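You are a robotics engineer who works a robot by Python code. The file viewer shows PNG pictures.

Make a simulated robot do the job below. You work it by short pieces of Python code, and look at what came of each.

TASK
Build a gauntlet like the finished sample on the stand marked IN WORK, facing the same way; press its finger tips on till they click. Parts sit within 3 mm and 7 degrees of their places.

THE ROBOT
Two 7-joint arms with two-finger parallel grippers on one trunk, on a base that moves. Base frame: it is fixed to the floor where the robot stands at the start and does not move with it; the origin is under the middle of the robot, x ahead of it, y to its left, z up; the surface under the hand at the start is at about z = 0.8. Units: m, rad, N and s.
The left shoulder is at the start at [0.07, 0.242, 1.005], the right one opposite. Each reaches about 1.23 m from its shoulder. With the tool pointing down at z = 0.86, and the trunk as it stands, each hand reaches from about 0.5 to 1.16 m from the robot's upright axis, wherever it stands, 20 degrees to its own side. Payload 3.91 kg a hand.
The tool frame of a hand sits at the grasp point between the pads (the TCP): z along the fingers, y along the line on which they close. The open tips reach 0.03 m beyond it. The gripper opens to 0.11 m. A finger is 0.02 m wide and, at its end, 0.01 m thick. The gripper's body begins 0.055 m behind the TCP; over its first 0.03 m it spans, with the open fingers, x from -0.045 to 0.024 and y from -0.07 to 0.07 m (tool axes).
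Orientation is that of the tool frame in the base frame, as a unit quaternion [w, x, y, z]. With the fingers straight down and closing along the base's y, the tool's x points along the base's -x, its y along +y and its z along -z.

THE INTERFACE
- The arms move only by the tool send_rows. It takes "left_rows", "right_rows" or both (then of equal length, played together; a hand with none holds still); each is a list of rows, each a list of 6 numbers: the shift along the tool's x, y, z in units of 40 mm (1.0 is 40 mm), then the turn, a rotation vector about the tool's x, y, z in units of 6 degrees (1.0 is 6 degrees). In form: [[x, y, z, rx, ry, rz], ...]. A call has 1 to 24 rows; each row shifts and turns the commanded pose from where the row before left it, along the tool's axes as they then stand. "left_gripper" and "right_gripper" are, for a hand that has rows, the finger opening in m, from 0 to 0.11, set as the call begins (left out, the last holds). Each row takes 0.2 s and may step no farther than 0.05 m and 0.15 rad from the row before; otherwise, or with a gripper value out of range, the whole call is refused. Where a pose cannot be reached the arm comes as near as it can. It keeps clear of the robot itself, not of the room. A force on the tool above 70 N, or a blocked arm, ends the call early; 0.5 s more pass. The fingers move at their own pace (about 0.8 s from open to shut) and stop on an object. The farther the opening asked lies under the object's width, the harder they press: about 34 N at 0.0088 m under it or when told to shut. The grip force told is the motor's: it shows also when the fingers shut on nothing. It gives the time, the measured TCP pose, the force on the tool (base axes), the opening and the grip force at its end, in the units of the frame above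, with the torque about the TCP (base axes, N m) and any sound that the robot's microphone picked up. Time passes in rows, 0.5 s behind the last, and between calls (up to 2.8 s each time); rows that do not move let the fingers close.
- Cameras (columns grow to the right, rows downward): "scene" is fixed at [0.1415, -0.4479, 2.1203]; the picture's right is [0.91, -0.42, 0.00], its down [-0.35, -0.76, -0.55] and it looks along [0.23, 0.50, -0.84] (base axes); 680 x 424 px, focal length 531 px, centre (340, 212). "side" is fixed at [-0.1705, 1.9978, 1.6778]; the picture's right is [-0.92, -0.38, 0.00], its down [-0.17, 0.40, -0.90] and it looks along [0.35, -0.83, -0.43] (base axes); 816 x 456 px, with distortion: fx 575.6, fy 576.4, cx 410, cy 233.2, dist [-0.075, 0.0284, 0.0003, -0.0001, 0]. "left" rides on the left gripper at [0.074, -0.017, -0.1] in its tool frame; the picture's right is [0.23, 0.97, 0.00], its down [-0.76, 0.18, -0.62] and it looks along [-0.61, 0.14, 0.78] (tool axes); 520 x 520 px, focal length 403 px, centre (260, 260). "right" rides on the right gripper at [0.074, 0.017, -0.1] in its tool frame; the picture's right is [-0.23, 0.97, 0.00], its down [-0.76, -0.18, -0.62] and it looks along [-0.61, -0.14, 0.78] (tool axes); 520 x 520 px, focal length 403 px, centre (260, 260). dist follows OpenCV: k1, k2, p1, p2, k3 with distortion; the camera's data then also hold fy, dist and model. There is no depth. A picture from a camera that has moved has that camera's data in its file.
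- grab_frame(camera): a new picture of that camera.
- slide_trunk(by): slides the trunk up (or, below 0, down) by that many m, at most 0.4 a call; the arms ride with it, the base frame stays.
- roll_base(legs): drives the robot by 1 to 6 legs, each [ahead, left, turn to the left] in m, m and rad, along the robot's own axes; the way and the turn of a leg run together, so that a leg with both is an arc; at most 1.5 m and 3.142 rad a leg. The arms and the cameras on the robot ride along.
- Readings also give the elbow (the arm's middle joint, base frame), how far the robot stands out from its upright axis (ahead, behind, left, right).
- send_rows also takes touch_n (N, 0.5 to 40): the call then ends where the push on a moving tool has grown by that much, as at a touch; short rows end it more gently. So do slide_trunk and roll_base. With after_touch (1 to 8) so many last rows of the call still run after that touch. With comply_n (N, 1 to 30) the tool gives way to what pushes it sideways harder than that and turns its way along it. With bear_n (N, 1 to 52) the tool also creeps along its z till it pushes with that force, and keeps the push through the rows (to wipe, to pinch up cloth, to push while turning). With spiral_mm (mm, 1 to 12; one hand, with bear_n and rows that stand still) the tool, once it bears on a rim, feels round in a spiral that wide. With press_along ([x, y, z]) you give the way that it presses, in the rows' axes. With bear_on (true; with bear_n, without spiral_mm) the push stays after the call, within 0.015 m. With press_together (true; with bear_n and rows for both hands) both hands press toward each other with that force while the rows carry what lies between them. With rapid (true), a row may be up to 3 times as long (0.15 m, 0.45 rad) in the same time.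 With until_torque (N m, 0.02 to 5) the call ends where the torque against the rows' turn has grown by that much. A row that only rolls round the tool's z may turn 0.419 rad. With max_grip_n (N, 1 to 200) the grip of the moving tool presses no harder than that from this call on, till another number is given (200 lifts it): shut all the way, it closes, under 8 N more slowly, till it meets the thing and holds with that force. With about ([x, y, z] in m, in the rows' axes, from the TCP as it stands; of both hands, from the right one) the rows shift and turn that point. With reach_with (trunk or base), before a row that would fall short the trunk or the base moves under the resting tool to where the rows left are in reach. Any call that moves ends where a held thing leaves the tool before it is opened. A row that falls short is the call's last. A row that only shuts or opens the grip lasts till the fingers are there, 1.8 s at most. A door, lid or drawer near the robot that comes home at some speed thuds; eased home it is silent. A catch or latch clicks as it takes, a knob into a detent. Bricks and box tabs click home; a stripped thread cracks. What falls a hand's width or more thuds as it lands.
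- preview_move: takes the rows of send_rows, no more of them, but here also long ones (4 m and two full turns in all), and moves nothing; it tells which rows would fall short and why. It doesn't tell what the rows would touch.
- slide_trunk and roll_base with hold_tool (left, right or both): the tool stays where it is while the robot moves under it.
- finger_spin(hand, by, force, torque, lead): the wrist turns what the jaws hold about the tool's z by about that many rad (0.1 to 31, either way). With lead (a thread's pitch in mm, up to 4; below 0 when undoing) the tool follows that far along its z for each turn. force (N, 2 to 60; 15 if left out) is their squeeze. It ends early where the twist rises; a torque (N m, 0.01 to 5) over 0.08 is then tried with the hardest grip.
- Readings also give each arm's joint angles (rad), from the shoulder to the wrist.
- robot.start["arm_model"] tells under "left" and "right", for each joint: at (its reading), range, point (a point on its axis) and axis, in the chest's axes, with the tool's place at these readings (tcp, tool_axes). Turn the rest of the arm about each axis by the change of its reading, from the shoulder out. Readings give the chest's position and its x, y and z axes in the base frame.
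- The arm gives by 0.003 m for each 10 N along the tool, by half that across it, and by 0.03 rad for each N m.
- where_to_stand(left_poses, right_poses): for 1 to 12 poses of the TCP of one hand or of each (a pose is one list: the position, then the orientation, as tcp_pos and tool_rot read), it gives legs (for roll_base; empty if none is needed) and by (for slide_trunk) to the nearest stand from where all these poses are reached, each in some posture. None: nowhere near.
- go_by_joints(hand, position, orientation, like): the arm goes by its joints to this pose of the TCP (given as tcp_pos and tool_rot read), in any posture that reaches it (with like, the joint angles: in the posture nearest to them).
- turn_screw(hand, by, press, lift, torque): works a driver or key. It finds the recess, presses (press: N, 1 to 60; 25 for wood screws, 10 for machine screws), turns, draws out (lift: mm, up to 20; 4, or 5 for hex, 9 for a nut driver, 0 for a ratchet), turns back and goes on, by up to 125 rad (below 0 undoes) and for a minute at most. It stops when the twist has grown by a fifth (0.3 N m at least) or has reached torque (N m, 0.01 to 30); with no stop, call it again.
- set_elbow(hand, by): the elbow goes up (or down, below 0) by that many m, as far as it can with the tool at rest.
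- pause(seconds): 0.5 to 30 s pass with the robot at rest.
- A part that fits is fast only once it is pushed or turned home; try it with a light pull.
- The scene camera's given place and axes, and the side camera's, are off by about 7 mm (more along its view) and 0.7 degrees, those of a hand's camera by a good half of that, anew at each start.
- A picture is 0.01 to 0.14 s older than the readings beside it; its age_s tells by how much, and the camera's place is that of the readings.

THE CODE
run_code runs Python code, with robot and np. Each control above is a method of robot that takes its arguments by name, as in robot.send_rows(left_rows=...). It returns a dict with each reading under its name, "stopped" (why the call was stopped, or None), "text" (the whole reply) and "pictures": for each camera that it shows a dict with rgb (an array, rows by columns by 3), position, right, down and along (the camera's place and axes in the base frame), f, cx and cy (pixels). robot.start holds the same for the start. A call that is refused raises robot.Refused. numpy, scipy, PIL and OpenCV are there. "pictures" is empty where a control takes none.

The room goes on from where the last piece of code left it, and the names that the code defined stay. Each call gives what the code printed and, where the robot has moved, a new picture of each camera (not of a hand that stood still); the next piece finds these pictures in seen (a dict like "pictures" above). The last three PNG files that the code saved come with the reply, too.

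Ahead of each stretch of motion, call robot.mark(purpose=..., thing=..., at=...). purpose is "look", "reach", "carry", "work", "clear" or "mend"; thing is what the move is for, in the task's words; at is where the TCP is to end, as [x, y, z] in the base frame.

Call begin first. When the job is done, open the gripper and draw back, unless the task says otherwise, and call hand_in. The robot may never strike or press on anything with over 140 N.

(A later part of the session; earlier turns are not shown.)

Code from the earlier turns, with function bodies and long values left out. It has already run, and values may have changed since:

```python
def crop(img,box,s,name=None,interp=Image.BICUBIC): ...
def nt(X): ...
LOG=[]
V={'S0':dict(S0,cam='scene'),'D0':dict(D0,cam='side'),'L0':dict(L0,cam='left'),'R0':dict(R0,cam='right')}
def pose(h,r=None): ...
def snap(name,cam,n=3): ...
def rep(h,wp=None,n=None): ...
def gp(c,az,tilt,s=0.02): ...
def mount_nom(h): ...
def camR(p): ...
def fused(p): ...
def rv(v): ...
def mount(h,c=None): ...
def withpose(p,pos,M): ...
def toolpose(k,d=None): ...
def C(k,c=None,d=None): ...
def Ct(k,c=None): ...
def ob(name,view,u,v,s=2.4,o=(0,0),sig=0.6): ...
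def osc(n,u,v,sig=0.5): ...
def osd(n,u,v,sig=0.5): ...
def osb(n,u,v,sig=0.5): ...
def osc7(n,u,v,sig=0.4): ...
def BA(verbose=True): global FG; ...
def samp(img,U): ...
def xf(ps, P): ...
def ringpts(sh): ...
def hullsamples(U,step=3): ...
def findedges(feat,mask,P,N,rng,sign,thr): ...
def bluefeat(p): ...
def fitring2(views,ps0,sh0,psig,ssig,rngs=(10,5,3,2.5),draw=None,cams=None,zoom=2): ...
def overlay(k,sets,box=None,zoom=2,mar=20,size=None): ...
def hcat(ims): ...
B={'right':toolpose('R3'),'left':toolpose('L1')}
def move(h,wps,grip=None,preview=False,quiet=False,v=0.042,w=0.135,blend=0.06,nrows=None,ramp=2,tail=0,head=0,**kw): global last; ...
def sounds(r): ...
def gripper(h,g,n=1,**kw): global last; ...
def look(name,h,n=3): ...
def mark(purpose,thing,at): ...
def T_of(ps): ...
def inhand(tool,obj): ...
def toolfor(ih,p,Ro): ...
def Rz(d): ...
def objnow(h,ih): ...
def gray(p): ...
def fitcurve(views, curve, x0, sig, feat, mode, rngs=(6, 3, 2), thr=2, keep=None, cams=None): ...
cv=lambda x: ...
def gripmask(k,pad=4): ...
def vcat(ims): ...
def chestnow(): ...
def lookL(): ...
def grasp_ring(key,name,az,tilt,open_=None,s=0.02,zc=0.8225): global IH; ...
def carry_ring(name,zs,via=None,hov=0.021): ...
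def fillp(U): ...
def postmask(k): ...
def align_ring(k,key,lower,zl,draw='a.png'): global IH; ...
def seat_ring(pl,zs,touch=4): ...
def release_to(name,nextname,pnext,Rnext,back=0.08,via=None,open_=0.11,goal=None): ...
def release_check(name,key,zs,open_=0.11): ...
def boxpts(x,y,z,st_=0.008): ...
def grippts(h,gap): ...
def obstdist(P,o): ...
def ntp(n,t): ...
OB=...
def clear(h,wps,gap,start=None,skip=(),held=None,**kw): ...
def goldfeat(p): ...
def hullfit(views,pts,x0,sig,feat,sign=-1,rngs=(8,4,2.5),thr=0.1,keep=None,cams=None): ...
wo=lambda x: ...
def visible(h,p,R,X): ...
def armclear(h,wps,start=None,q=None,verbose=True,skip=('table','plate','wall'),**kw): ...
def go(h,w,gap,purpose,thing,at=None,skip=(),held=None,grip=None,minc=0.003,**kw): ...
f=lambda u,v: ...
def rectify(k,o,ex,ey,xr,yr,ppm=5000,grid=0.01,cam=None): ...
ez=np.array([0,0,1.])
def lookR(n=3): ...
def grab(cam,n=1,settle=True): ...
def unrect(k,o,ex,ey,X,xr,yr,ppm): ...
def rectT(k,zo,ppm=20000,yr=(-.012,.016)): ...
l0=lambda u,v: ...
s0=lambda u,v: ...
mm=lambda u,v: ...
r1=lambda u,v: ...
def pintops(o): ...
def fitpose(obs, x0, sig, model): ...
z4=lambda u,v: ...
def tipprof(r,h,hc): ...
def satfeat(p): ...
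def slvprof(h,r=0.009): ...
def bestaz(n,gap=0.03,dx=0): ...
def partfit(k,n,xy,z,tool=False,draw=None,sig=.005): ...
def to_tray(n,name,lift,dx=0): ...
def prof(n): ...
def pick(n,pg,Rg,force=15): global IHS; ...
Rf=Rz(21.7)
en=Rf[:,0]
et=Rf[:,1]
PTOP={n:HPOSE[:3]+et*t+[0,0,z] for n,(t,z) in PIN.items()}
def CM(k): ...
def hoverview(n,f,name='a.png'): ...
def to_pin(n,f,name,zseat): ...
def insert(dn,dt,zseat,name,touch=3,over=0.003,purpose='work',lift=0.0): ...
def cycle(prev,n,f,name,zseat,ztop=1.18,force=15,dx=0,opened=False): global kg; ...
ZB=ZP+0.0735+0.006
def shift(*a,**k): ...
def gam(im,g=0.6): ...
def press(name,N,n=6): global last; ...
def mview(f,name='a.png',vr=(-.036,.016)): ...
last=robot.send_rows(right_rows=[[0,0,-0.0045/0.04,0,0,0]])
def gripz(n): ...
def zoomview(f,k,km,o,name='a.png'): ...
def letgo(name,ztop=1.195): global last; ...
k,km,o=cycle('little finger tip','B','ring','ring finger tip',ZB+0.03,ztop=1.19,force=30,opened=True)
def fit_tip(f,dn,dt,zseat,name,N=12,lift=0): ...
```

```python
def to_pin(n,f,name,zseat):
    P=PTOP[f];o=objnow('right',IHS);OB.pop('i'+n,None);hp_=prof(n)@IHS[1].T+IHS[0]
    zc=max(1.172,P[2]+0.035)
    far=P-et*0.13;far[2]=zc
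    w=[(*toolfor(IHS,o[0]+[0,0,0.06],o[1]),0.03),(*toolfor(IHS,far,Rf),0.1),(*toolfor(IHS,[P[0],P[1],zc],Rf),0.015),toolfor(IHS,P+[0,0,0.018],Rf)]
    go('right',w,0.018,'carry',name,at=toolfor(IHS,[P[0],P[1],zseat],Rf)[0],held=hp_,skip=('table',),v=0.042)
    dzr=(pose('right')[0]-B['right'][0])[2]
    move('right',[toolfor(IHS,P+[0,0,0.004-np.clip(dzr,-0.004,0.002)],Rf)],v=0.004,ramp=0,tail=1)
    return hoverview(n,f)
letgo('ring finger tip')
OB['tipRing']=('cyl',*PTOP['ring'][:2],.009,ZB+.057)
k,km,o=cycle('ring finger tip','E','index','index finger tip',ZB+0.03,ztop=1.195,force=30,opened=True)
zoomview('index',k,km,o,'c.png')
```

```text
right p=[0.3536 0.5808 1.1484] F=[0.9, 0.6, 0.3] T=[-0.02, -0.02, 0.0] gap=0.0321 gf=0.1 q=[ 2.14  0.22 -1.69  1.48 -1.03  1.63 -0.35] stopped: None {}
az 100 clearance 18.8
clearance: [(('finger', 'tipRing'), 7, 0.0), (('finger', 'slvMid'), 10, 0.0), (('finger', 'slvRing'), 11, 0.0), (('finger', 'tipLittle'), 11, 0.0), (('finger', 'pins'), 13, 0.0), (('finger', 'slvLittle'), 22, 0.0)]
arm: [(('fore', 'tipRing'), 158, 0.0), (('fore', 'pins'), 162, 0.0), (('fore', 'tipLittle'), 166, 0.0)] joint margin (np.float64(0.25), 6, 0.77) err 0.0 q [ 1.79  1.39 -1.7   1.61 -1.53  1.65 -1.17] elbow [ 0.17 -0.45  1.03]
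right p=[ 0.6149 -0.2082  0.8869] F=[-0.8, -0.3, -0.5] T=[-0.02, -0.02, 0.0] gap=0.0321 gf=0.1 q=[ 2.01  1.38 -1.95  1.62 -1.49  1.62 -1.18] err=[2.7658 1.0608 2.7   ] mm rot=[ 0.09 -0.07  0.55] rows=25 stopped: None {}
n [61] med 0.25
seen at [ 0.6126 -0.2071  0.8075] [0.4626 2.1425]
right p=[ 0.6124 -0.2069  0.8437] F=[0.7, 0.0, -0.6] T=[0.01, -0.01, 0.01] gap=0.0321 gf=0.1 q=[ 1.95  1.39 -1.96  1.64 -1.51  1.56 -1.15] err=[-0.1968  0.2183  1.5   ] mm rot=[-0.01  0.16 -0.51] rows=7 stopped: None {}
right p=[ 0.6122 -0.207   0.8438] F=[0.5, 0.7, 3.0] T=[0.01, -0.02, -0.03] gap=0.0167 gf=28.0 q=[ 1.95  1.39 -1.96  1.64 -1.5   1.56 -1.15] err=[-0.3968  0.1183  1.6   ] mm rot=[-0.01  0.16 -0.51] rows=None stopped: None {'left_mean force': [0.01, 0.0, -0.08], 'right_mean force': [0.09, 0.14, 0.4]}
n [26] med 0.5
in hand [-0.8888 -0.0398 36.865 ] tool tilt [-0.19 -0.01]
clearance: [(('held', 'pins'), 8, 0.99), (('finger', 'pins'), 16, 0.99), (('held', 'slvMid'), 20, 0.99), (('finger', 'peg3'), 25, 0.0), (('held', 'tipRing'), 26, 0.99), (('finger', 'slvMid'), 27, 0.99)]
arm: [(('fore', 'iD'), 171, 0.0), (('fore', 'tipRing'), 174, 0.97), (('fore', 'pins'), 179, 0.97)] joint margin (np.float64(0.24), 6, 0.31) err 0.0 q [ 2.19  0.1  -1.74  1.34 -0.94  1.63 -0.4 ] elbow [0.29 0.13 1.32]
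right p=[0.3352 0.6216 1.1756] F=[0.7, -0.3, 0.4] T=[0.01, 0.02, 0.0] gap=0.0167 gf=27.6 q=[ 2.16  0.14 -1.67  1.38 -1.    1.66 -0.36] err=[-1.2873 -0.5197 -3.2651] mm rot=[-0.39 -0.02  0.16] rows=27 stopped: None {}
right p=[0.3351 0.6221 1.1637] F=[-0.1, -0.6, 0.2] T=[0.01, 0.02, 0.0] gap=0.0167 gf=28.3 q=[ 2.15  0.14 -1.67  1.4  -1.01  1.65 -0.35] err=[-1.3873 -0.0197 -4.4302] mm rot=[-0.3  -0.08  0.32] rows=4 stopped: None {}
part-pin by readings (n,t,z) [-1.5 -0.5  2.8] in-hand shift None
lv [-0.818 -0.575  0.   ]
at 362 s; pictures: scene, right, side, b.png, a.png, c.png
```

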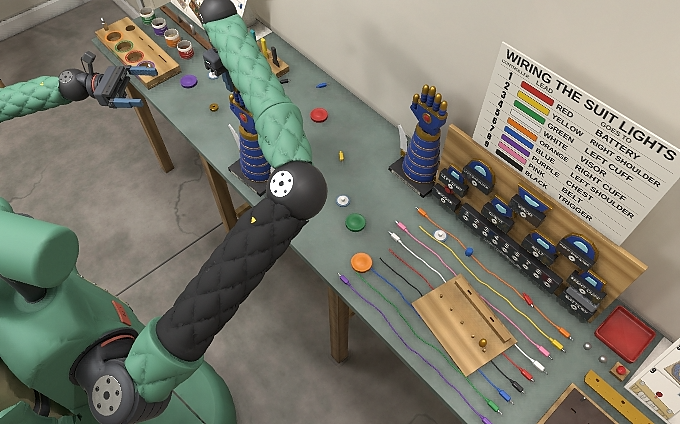

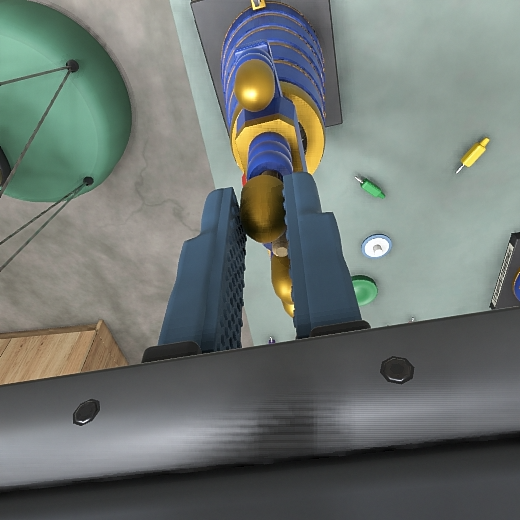

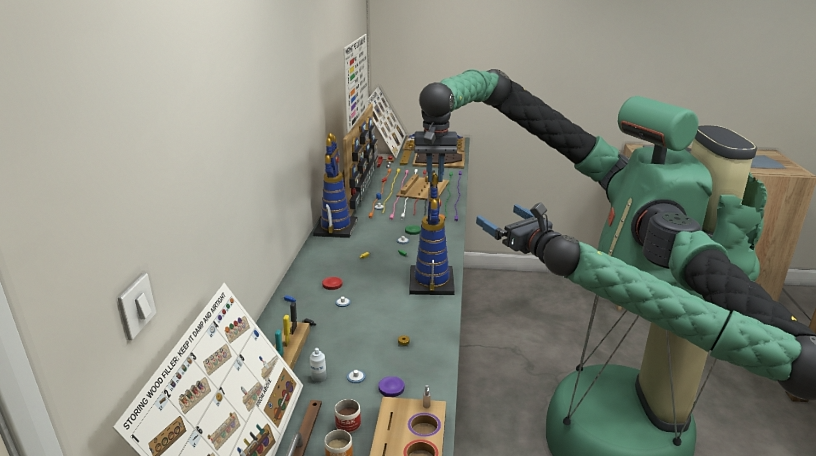

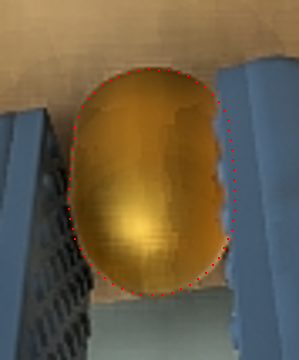

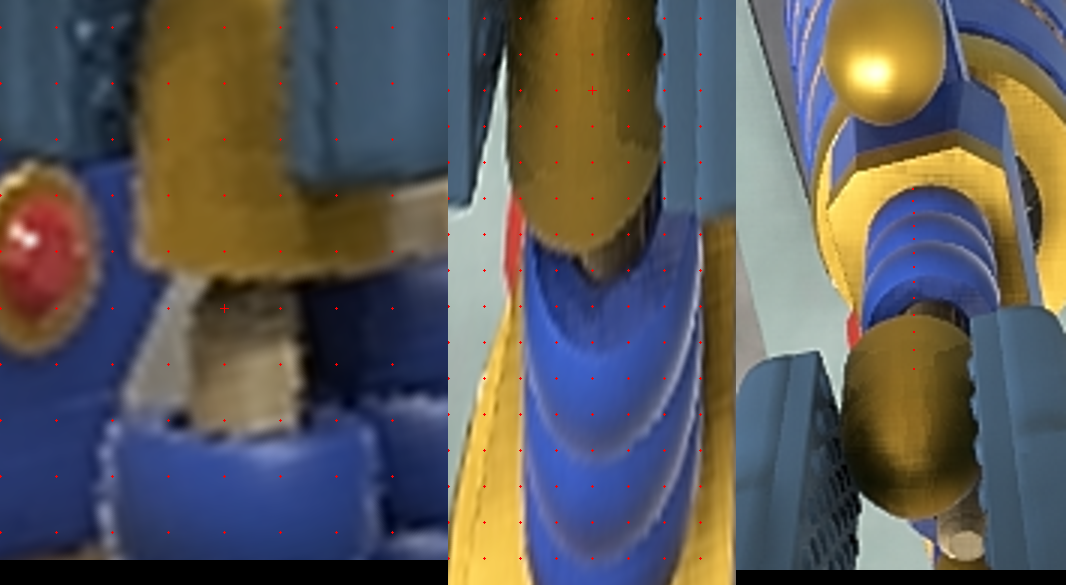

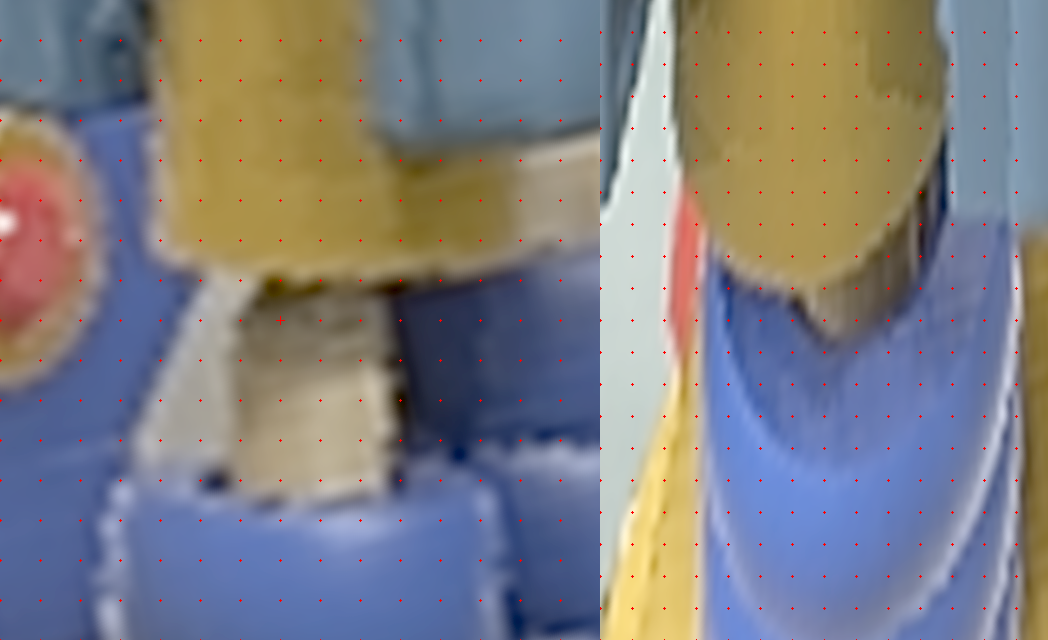

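```python
fit_tip('index',2.3,-0.9,ZB+0.03,'index finger tip',lift=0.0005)
```

```text
right p=[0.3374 0.6214 1.1582] F=[-0.2, -0.6, -2.0] T=[0.0, 0.06, -0.03] gap=0.0167 gf=28.0 q=[ 2.14  0.14 -1.68  1.41 -1.02  1.64 -0.34] err=[-0.3565  0.2366 10.8349] mm rot=[ 0.05 -0.18 -0.26] rows=7 stopped: stopped in row 5 (right hand): the force on the tool changed by as much as was asked; the commanded pose now lies on the row's line, as far along as the tool got {'stopped in row 5 (right hand)': "the force on the tool changed by as much as was asked; the commanded pose now lies on the row's line, as far along as the tool got"}
above seat (mm) 8.3 in-hand shift (array([ 0.21, -7.43]), 0.661)
right p=[0.3359 0.6224 1.1523] F=[-0.5, 1.0, 9.3] T=[0.0, -0.02, 0.01] gap=0.0167 gf=27.7 q=[ 2.14  0.15 -1.68  1.41 -1.02  1.63 -0.34] stopped: None {'left_mean force': [0.0, 0.14, 0.01], 'right_mean force': [-0.91, 1.89, 6.41], 'heard': 'snap'}
['clock: 364.8', 'heard: snap']
moved mm [-1.   1.2 -5.4]
at 365 s; pictures: scene, right, side, a.png
```

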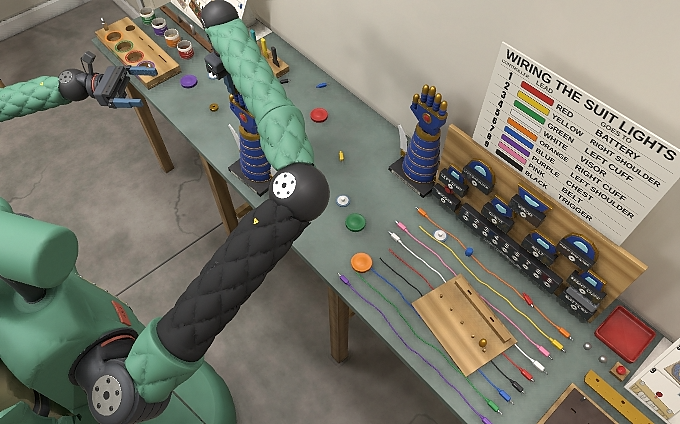

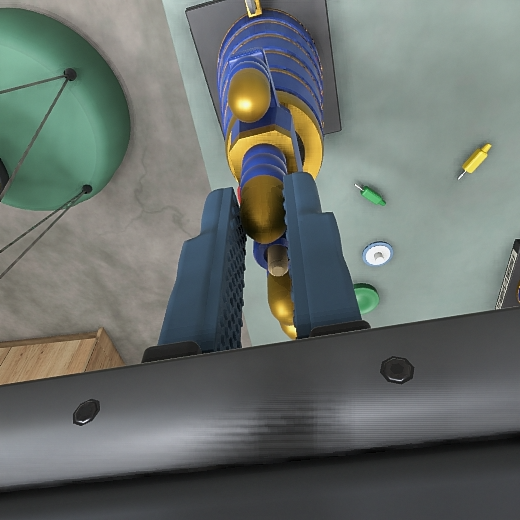

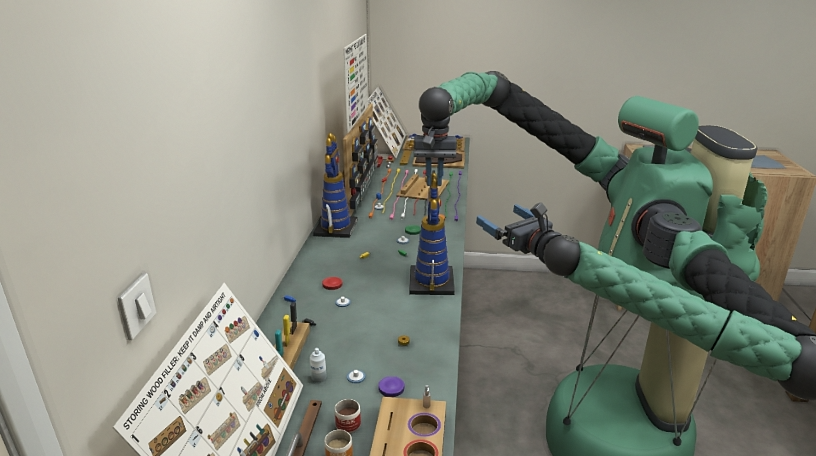

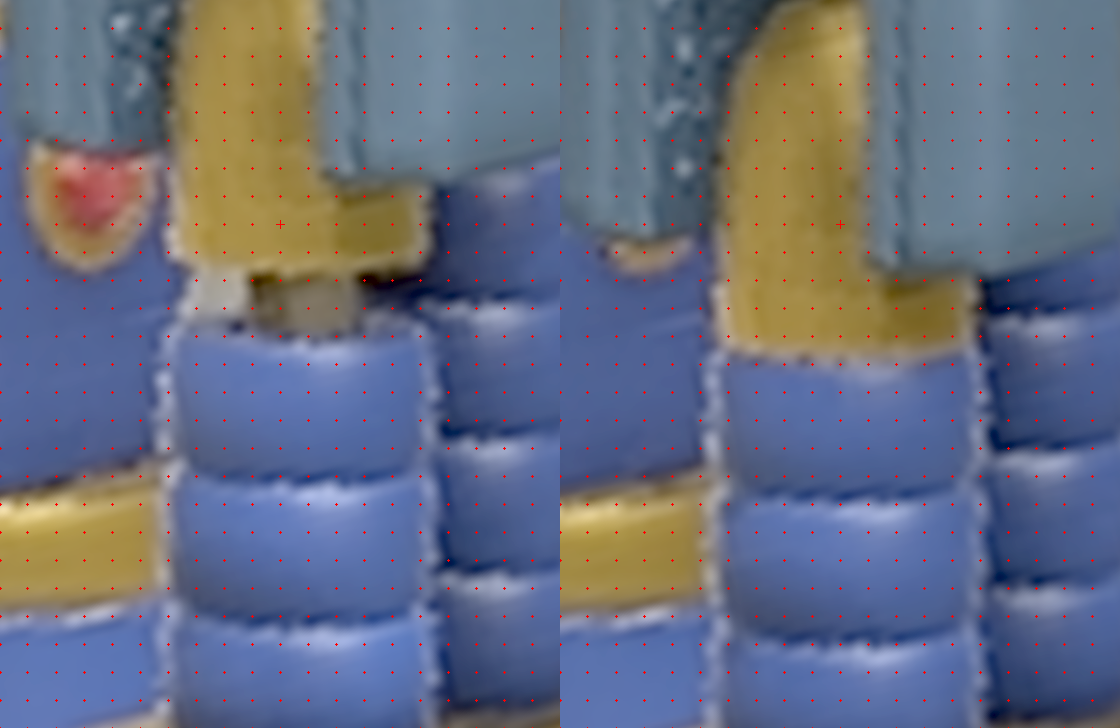

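```python
letgo('index finger tip')
OB['tipIndex']=('cyl',*PTOP['index'][:2],.009,ZB+.057)
k,km,o=cycle('index finger tip','D','middle','middle finger tip',ZB+0.04,ztop=1.20,force=30,opened=True)
zoomview('middle',k,km,o,'c.png')
```

```text
right p=[0.3353 0.6234 1.1502] F=[0.3, -0.5, 0.4] T=[-0.02, 0.01, 0.01] gap=0.0319 gf=0.1 q=[ 2.14  0.14 -1.68  1.42 -1.02  1.63 -0.34] stopped: None {}
az 85 clearance 9.2
clearance: [(('finger', 'tipIndex'), 8, 0.0), (('finger', 'pins'), 12, 0.0), (('finger', 'slvMid'), 12, 0.0), (('finger', 'slvIndex'), 13, 0.0), (('finger', 'iD'), 23, 0.99), (('finger', 'tipRing'), 30, 0.1)]
arm: [(('fore', 'tipRing'), 155, 0.0), (('fore', 'pins'), 160, 0.0), (('fore', 'tipIndex'), 160, 0.0)] joint margin (np.float64(0.29), 6, 0.78) err 0.0 q [ 1.8   1.27 -1.74  1.48 -1.51  1.62 -0.93] elbow [ 0.22 -0.41  1.04]
right p=[ 0.6693 -0.1836  0.8853] F=[-0.1, 0.3, -0.2] T=[-0.02, -0.01, 0.05] gap=0.0319 gf=0.1 q=[ 1.96  1.26 -1.95  1.48 -1.46  1.58 -0.94] err=[ 2.8278 -1.3411  1.1   ] mm rot=[-0.15  0.17  0.22] rows=26 stopped: None {}
n [62] med 0.26
seen at [ 0.6656 -0.181   0.8075] [-0.8762  1.2648]
right p=[ 0.6649 -0.1804  0.8423] F=[-0.4, -0.2, 0.1] T=[0.0, -0.01, 0.02] gap=0.0319 gf=0.2 q=[ 1.94  1.27 -1.99  1.51 -1.46  1.52 -0.92] err=[-0.696   0.5941  0.1   ] mm rot=[-0.23  0.42 -0.19] rows=7 stopped: None {}
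right p=[ 0.6645 -0.1807  0.8428] F=[-0.4, 0.5, -1.0] T=[0.02, -0.02, 0.02] gap=0.0169 gf=28.2 q=[ 1.94  1.27 -1.98  1.51 -1.46  1.51 -0.92] err=[-1.096   0.2941  0.6   ] mm rot=[ 0.42  0.23 -0.27] rows=None stopped: None {'left_mean force': [-0.31, -0.07, -0.22], 'right_mean force': [0.1, 0.19, -0.18]}
n [28] med 0.21
in hand [ 0.6785 -0.0378 35.4554] tool tilt [-0.21  0.36]
clearance: [(('finger', 'peg3'), 8, 0.0), (('held', 'peg3'), 9, 0.0), (('finger', 'peg2'), 12, 0.0), (('held', 'tipRing'), 13, 0.99), (('held', 'tipIndex'), 13, 0.99), (('held', 'peg2'), 15, 0.0)]
arm: [(('fore', 'board'), 169, 0.0), (('fore', 'rackT'), 173, 0.0), (('fore', 'peg3'), 177, 0.0)] joint margin (np.float64(0.27), 6, 0.4) err 0.0 q [ 2.2   0.14 -1.74  1.36 -0.94  1.64 -0.41] elbow [0.3  0.1  1.32]
right p=[0.3455 0.6043 1.181 ] F=[-0.1, 1.1, 0.8] T=[-0.02, -0.01, -0.03] gap=0.0169 gf=28.2 q=[ 2.16  0.17 -1.66  1.4  -1.    1.68 -0.36] err=[ 0.1979  4.2496 -6.4504] mm rot=[-0.67 -0.19 -0.19] rows=26 stopped: None {}
right p=[0.3453 0.6035 1.171 ] F=[0.5, 0.8, 0.4] T=[-0.02, -0.03, 0.03] gap=0.0169 gf=28.8 q=[ 2.15  0.17 -1.68  1.42 -1.    1.66 -0.36] err=[-0.0021  3.4496 -6.4504] mm rot=[-0.67 -0.19 -0.19] rows=4 stopped: None {}
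part-pin by readings (n,t,z) [1.  2.2 1.3] in-hand shift (array([ 0.13, -4.44]), 0.688)
lv [-0.836 -0.548  0.   ]
at 384 s; pictures: scene, right, side, b.png, a.png, c.png
```

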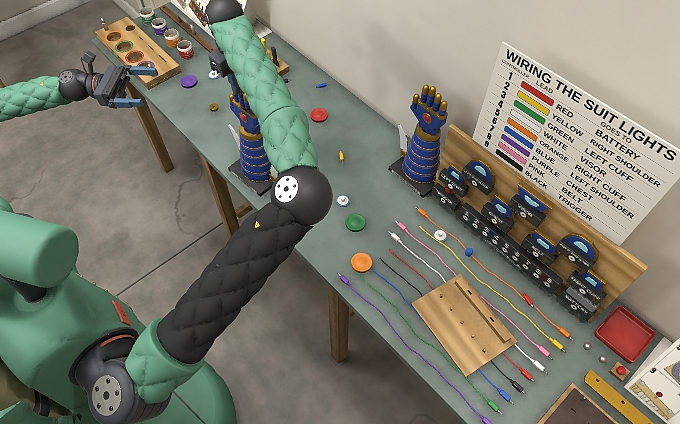

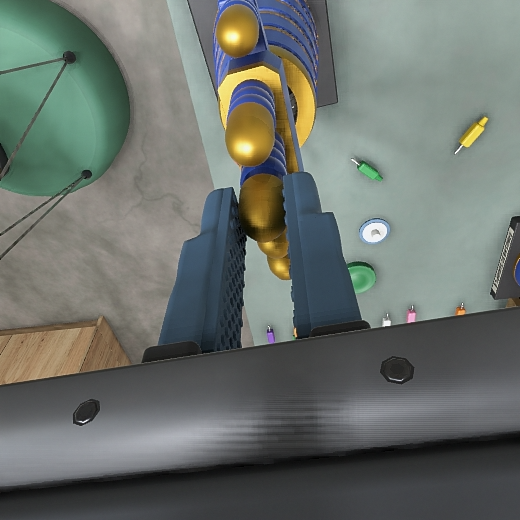

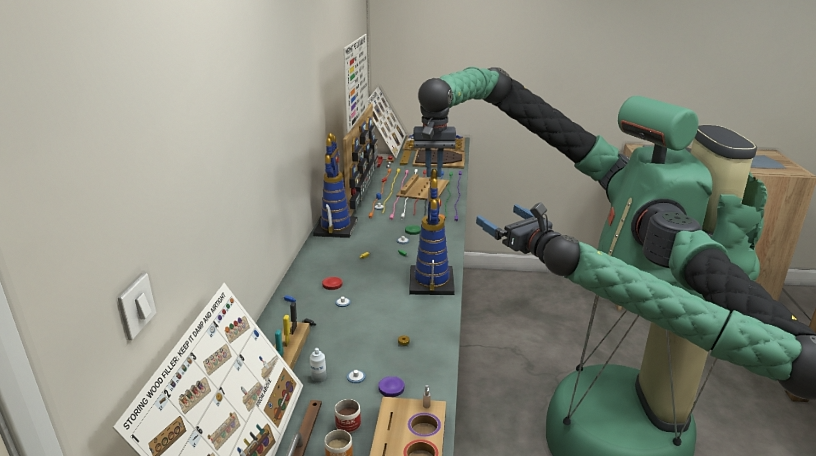

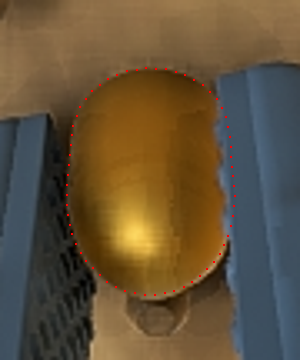

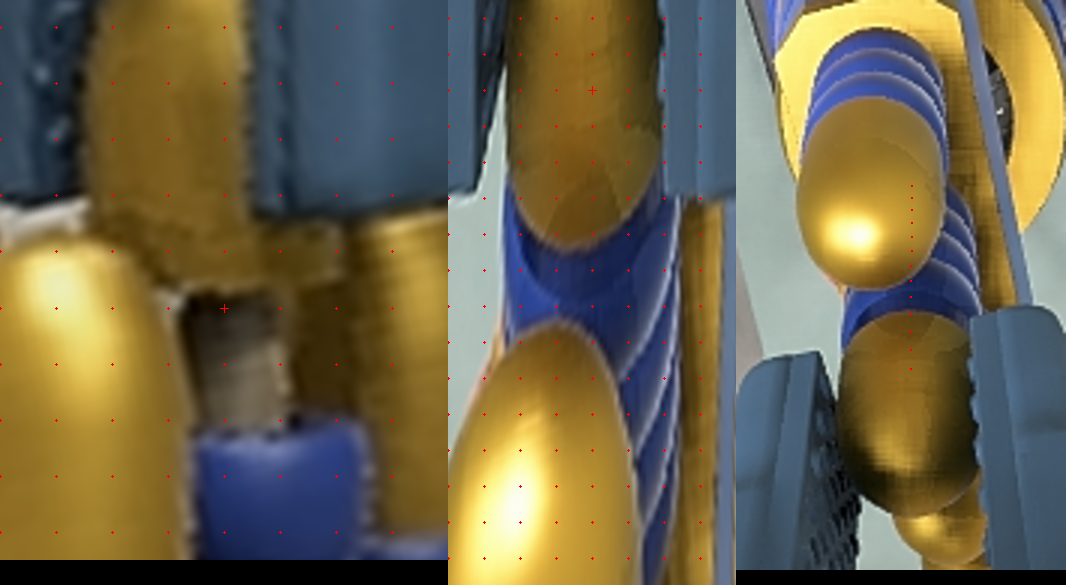

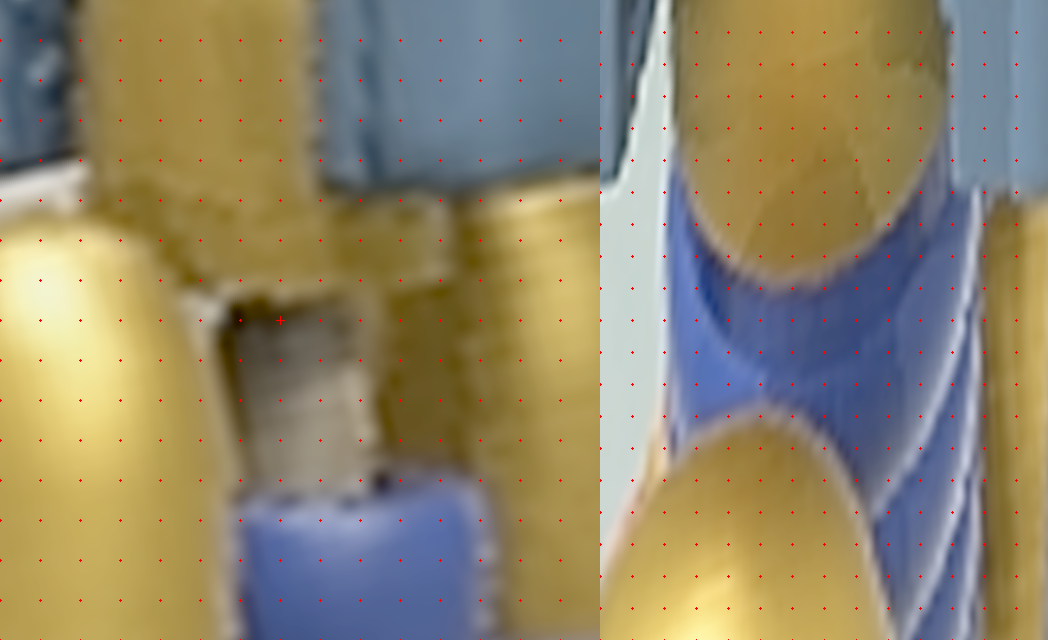

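```python
fit_tip('middle',0.1,-2.8,ZB+0.04,'middle finger tip',lift=0.001)
```

```text
right p=[0.3455 0.5995 1.1671] F=[-0.8, 0.1, -2.3] T=[0.03, -0.02, 0.0] gap=0.0169 gf=28.8 q=[ 2.15  0.19 -1.67  1.44 -1.01  1.65 -0.35] err=[-1.0421 -0.4043 11.1496] mm rot=[ 0.06  0.28 -0.19] rows=7 stopped: stopped in row 5 (right hand): the force on the tool changed by as much as was asked; the commanded pose now lies on the row's line, as far along as the tool got {'stopped in row 5 (right hand)': "the force on the tool changed by as much as was asked; the commanded pose now lies on the row's line, as far along as the tool got"}
above seat (mm) 9.1 in-hand shift (array([ 1.31, -2.18]), 0.739)
right p=[0.3455 0.6004 1.1612] F=[-0.7, 2.2, 10.7] T=[0.05, -0.02, 0.01] gap=0.0169 gf=28.3 q=[ 2.14  0.19 -1.67  1.44 -1.01  1.64 -0.35] stopped: None {'left_mean force': [-0.01, 0.01, 0.09], 'right_mean force': [0.16, 1.71, 5.88], 'heard': 'snap'}
['clock: 386.6', 'heard: snap']
moved mm [ 0.4  1.  -5.8]
at 387 s; pictures: scene, right, side, a.png
```

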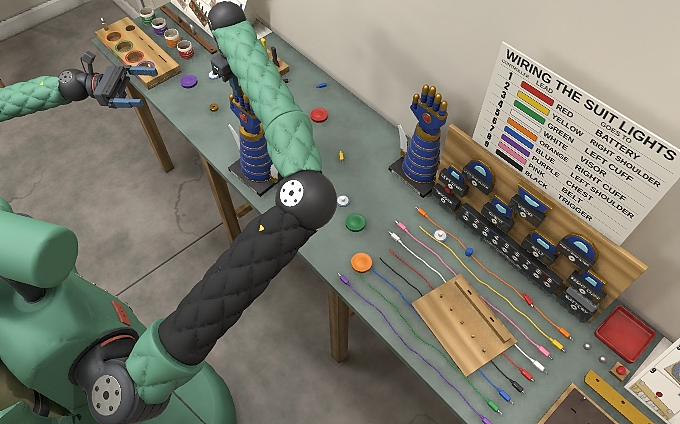

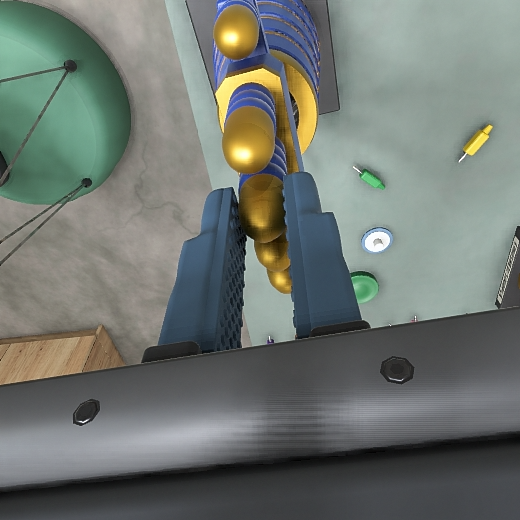

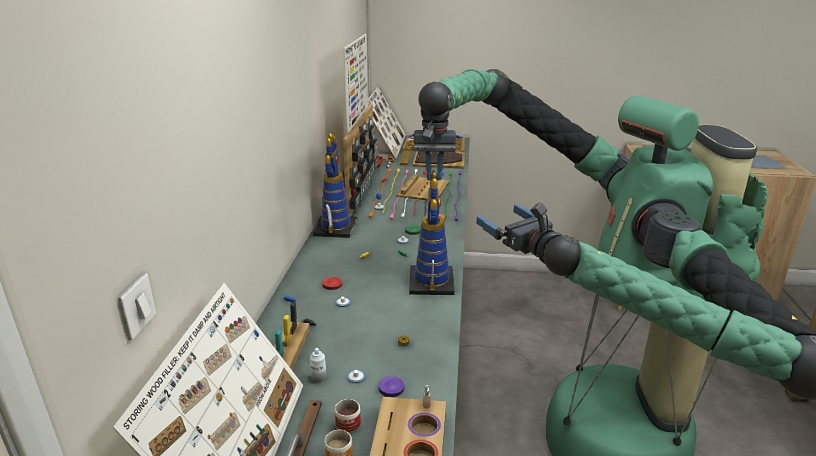

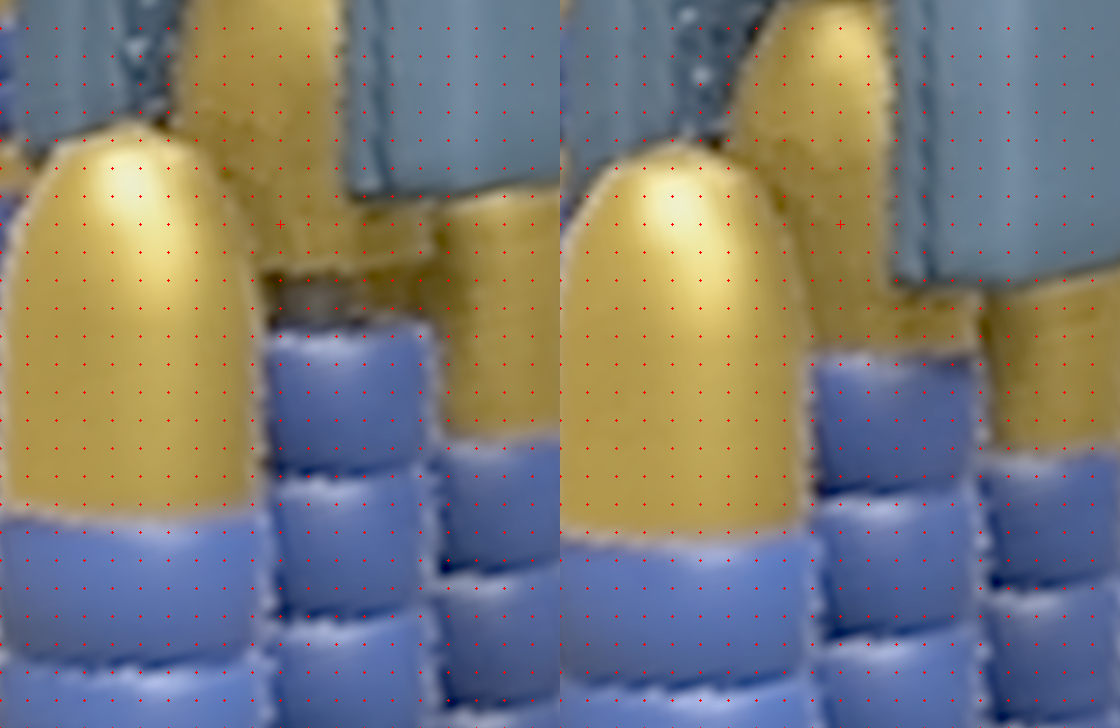

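```python
letgo('middle finger tip',ztop=1.22)
OB['tipMid']=('cyl',*PTOP['middle'][:2],.009,ZB+.067)
p0,R0=B['right'];up=np.r_[p0[:2],1.225];end=up-et*0.2-en*0.05
go('right',[(up,R0,0.02),(end,R0)],0.032,'clear','gauntlet',skip=('table',),grip=0.06)
snap('Mend','left',6);snap('Send','scene',6);snap('Dend','side',6)
```

```text
right p=[0.3465 0.5985 1.1581] F=[0.1, 0.1, 0.5] T=[-0.02, 0.01, -0.02] gap=0.0322 gf=0.0 q=[ 2.14  0.19 -1.67  1.44 -1.02  1.64 -0.35] stopped: None {}
clearance: [(('finger', 'tipMid'), 7, 0.0), (('finger', 'tipRing'), 9, 0.0), (('finger', 'slvMid'), 11, 0.0), (('finger', 'pins'), 12, 0.0), (('finger', 'tipIndex'), 12, 0.0), (('finger', 'slvRing'), 21, 0.0)]
arm: [(('fore', 'tipMid'), 158, 0.0), (('fore', 'tipRing'), 165, 0.0), (('fore', 'pins'), 169, 0.0)] joint margin (np.float64(0.3), 6, 0.82) err 0.0 q [ 2.28  0.51 -1.74  1.65 -0.93  1.71 -0.46] elbow [ 0.3  -0.09  1.32]
right p=[0.374  0.3954 1.2258] F=[-0.2, -0.5, 0.2] T=[0.0, -0.02, 0.01] gap=0.06 gf=0.2 q=[ 2.22  0.53 -1.64  1.67 -0.97  1.76 -0.42] err=[0.0073 1.2139 0.8   ] mm rot=[0. 0. 0.] rows=9 stopped: None {}
at 390 s; pictures: scene, right, side
```

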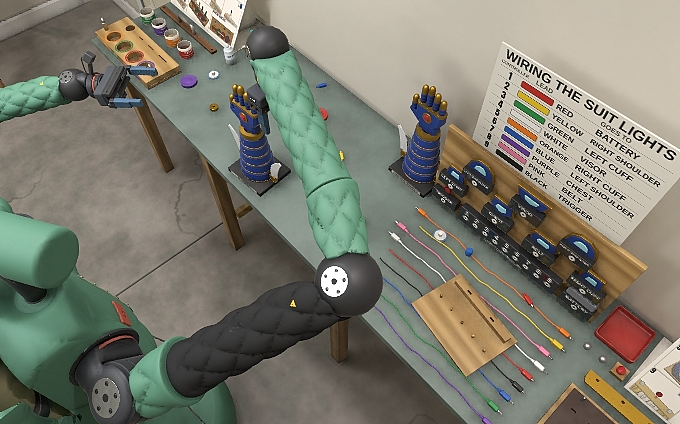

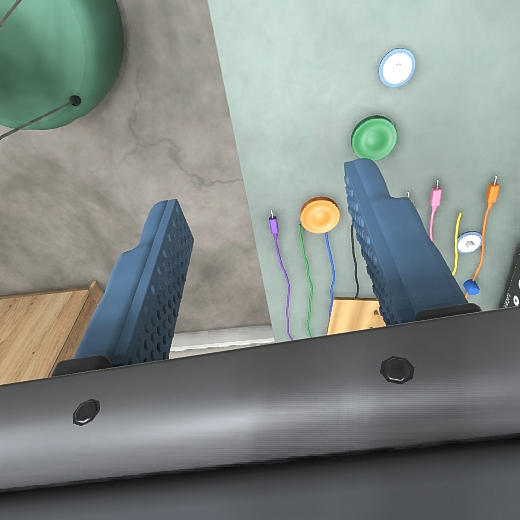

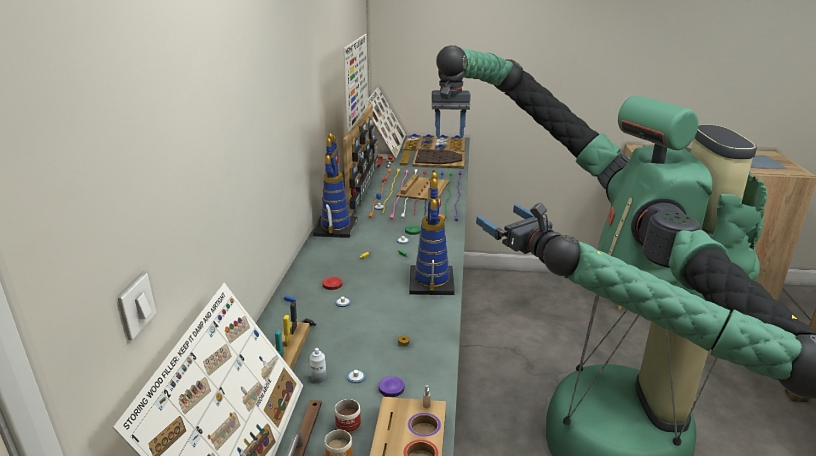

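```python
crop(V['Mend'],(0,0,520,520),2,'a.png')
hcat([crop(V['Send'],(215,75,305,205),6),crop(V['Send'],(378,75,468,205),6)]).save('b.png')
hcat([crop(V['Dend'],(395,165,470,300),6),crop(V['Dend'],(300,120,375,255),6)]).save('c.png')
```

```text
at 390 s; pictures: a.png, b.png, c.png
```

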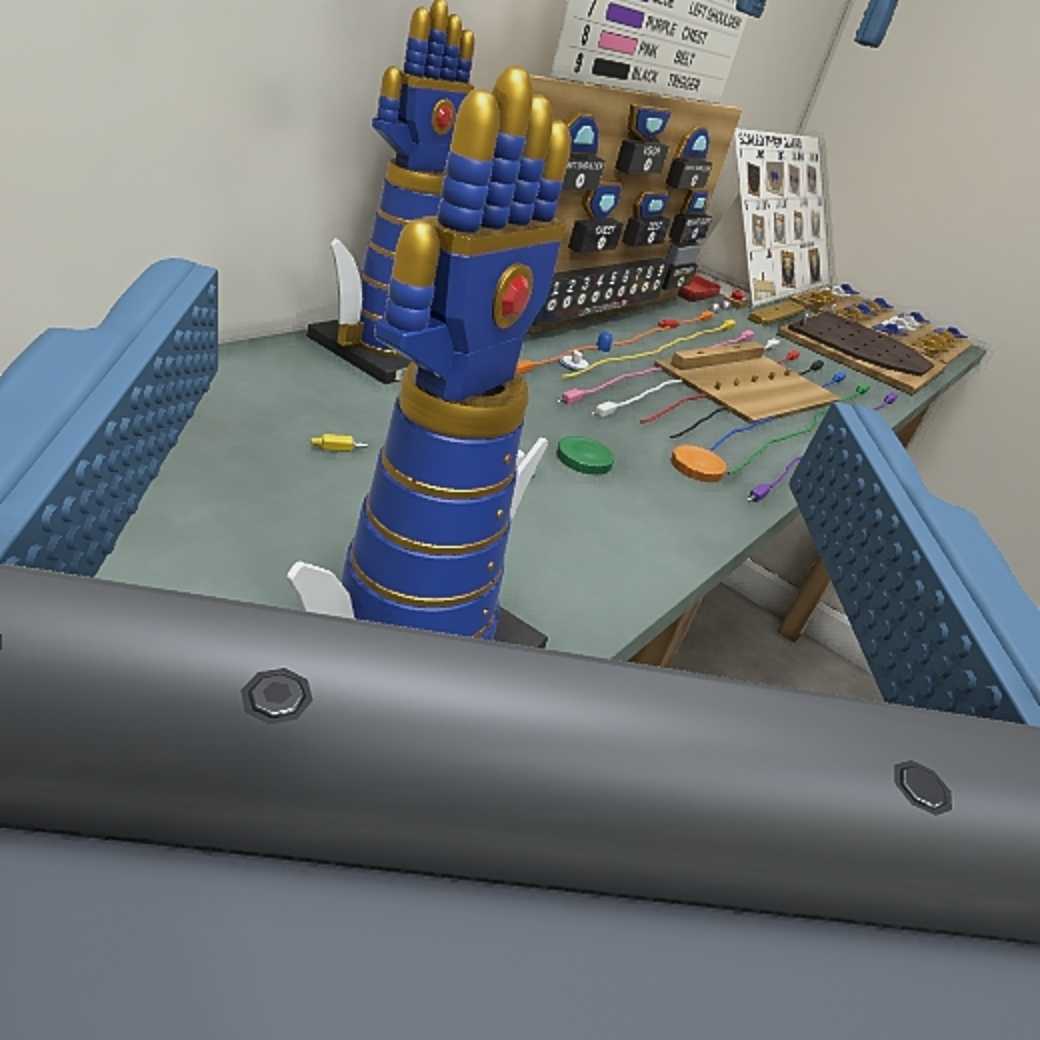

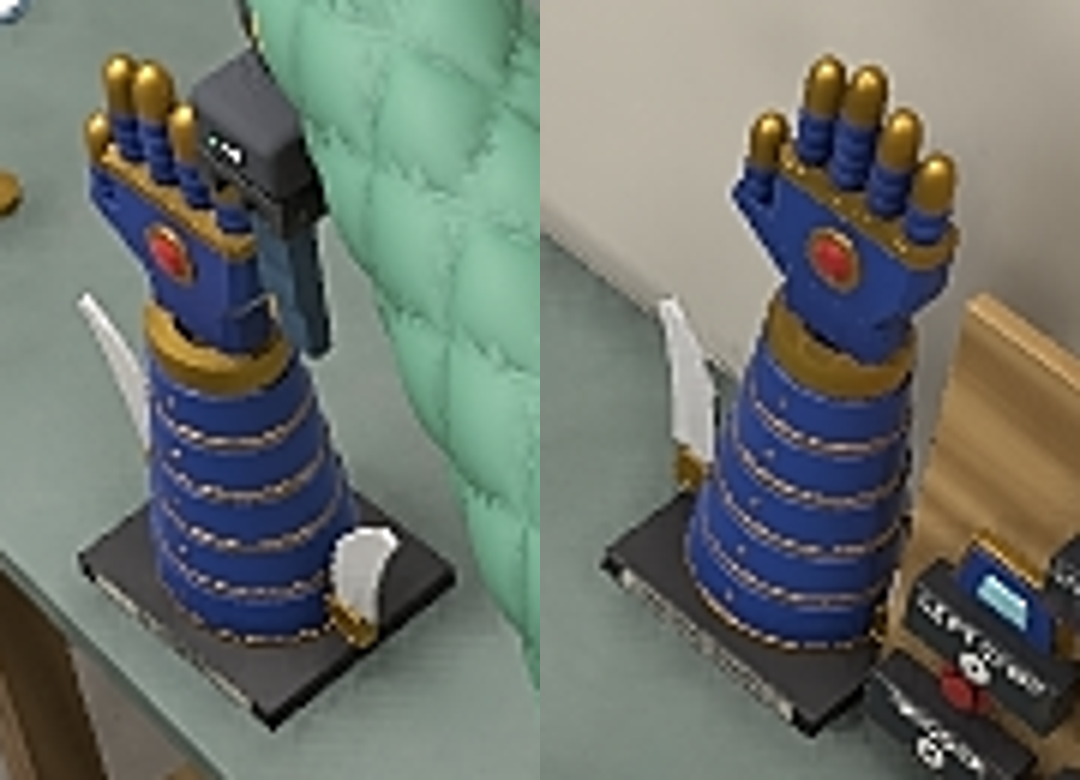

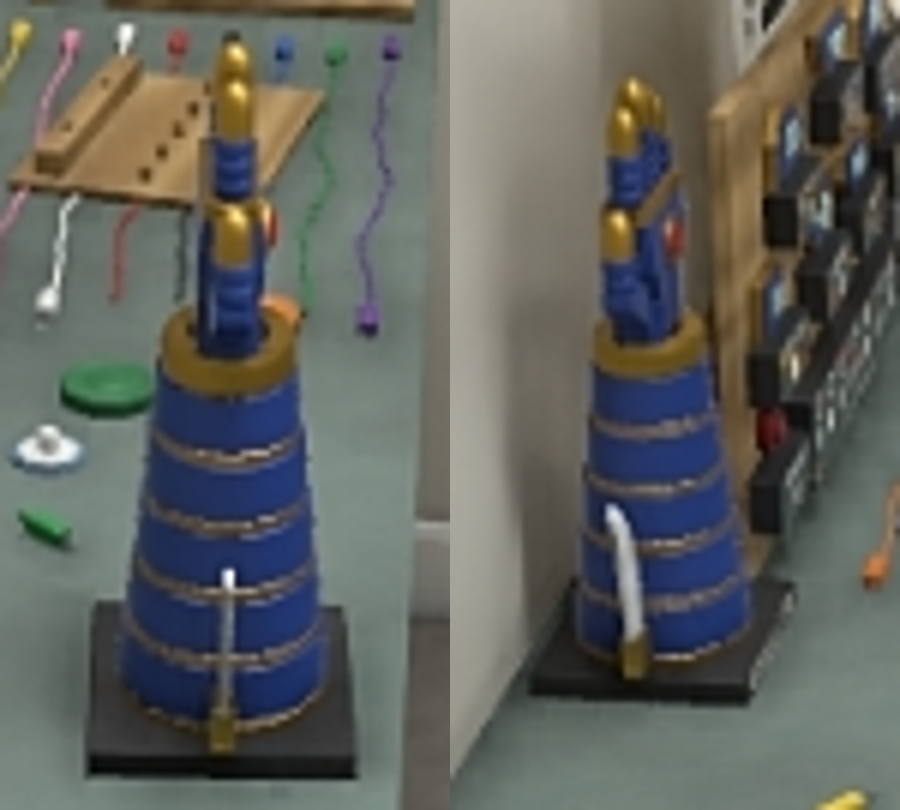

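```python
print(OB['sample'],OB['plate'],OB['stack'])
cM=CM('Mend');PW=np.r_[OB['plate'][1:3],1.0];PS=np.r_[OB['sample'][1:3],1.0]
a=rectify('Mend',PW,-et,ez,(-.08,.07),(-.03,.165),3600,0.01,cam=cM)
b=rectify('Mend',PS,-et,ez,(-.08,.07),(-.03,.165),3600,0.01,cam=cM)
hcat([gam(a,.8),gam(b,.8)]).save('a.png')
print([k for k in V.keys()][:200])
```

```text
('cyl', 0.8, 0.372, 0.06, 1.155) ('box', np.float64(0.3495), np.float64(0.5913), 21.9, 0.065, 0.075, 0.816) ('cyl', np.float64(0.3495), np.float64(0.5913), 0.04, 1.002)
['S0', 'D0', 'L0', 'R0', 'R1', 'L1', 'S1', 'D1', 'R2', 'R3', 'S3', 'D3', 'R4', 'R5', 'D5', 'R6', 'D6', 'R7', 'D7', 'R8', 'R9', 'D9', 'R10', 'S10', 'D10', 'L2', 'L3', 'L4', 'L5', 'Dx', 'Sx', 'L6', 'L7', 'L8', 'L9', 'L10', 'L11', 'L12', 'L13', 'L14', 'L15', 'L16', 'L17', 'L18', 'L19', 'L20', 'L21', 'S11', 'D11', 'M', 'R11', 'R12', 'R13', 'R14', 'R15', 'R16', 'R17', 'R18', 'R19', 'R20', 'R21', 'R22', 'R23', 'R24', 'R25', 'M2', 'R26', 'R27', 'M3', 'R28', 'M4', 'R29', 'R30', 'R31', 'R32', 'M5', 'D5b', 'R33', 'M6', 'D6b', 'R34', 'M7', 'R35', 'R36', 'M8', 'D8', 'S8', 'R37', 'R38', 'R39', 'M9', 'R40', 'M10', 'R41', 'R42', 'R43', 'R44', 'M11', 'R45', 'Mx', 'R46', 'R47', 'R48', 'M12', 'R49', 'R50', 'R51', 'R52', 'M13', 'R53', 'R54', 'R55', 'R56', 'M14', 'R57', 'R58', 'R59', 'R60', 'M15', 'R61', 'R62', 'R63', 'R64', 'M16', 'R65', 'R66', 'R67', 'R68', 'M17', 'R69', 'R70', 'R71', 'R72', 'M18', 'R73', 'R74', 'R75', 'R76', 'M19', 'R77', 'R78', 'R79', 'R80', 'M20', 'R81', 'Mend', 'Send', 'Dend']
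at 390 s; pictures: a.png
```

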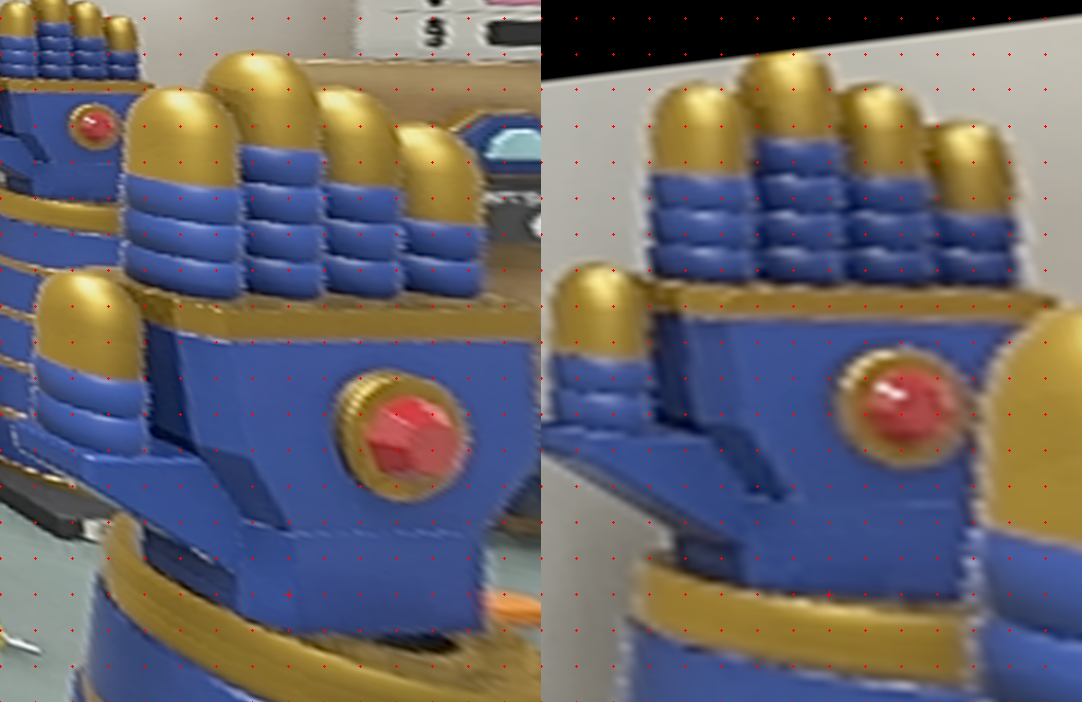

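```python
boxes={'ring5 stud':(244,220,262,240),'ring4 stud':(240,248,257,266),'ring3 stud':(236,274,253,292),'ring2 stud':(234,297,249,313),'wrist L':(196,195,225,220),'wrist R':(245,186,268,216),'jewel':(243,128,270,166),'finL':(140,276,175,303),'finR':(258,215,278,250),'thumb base':(186,160,225,185),'board(ref)':(280,60,350,125)}
for n_,bx in boxes.items(): print(n_,shift('M8','Mend',bx,5))
hcat([crop(V['M8'],(130,20,300,330),3),crop(V['Mend'],(130,20,300,330),3)]).save('a.png')
vcat([crop(V['S0'],(0,0,680,424),1.5),crop(V['Send'],(0,0,680,424),1.5)]).save('b.png')
vcat([crop(V['D0'],(150,20,550,456),1.6),]).save('c.png')
hcat([crop(V['D0'],(150,20,550,456),1.6),crop(V['Dend'],(150,20,550,456),1.6)]).save('c.png')
```

```text
ring5 stud (array([0.22, 0.19]), 0.966)
ring4 stud (array([0.2 , 0.15]), 0.956)
ring3 stud (array([0.19, 0.12]), 0.951)
ring2 stud (array([0.05, 0.24]), 0.881)
wrist L (array([ 0.49, -0.12]), 0.964)
wrist R (array([0.4 , 0.38]), 0.939)
jewel (array([-0.59,  0.29]), 0.954)
finL (array([ 0.45, -0.11]), 0.948)
finR (array([0.27, 0.19]), 0.948)
thumb base (array([-0.29,  0.08]), 0.793)
board(ref) (array([0.05, 0.01]), 0.544)
at 390 s; pictures: a.png, b.png, c.png
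```

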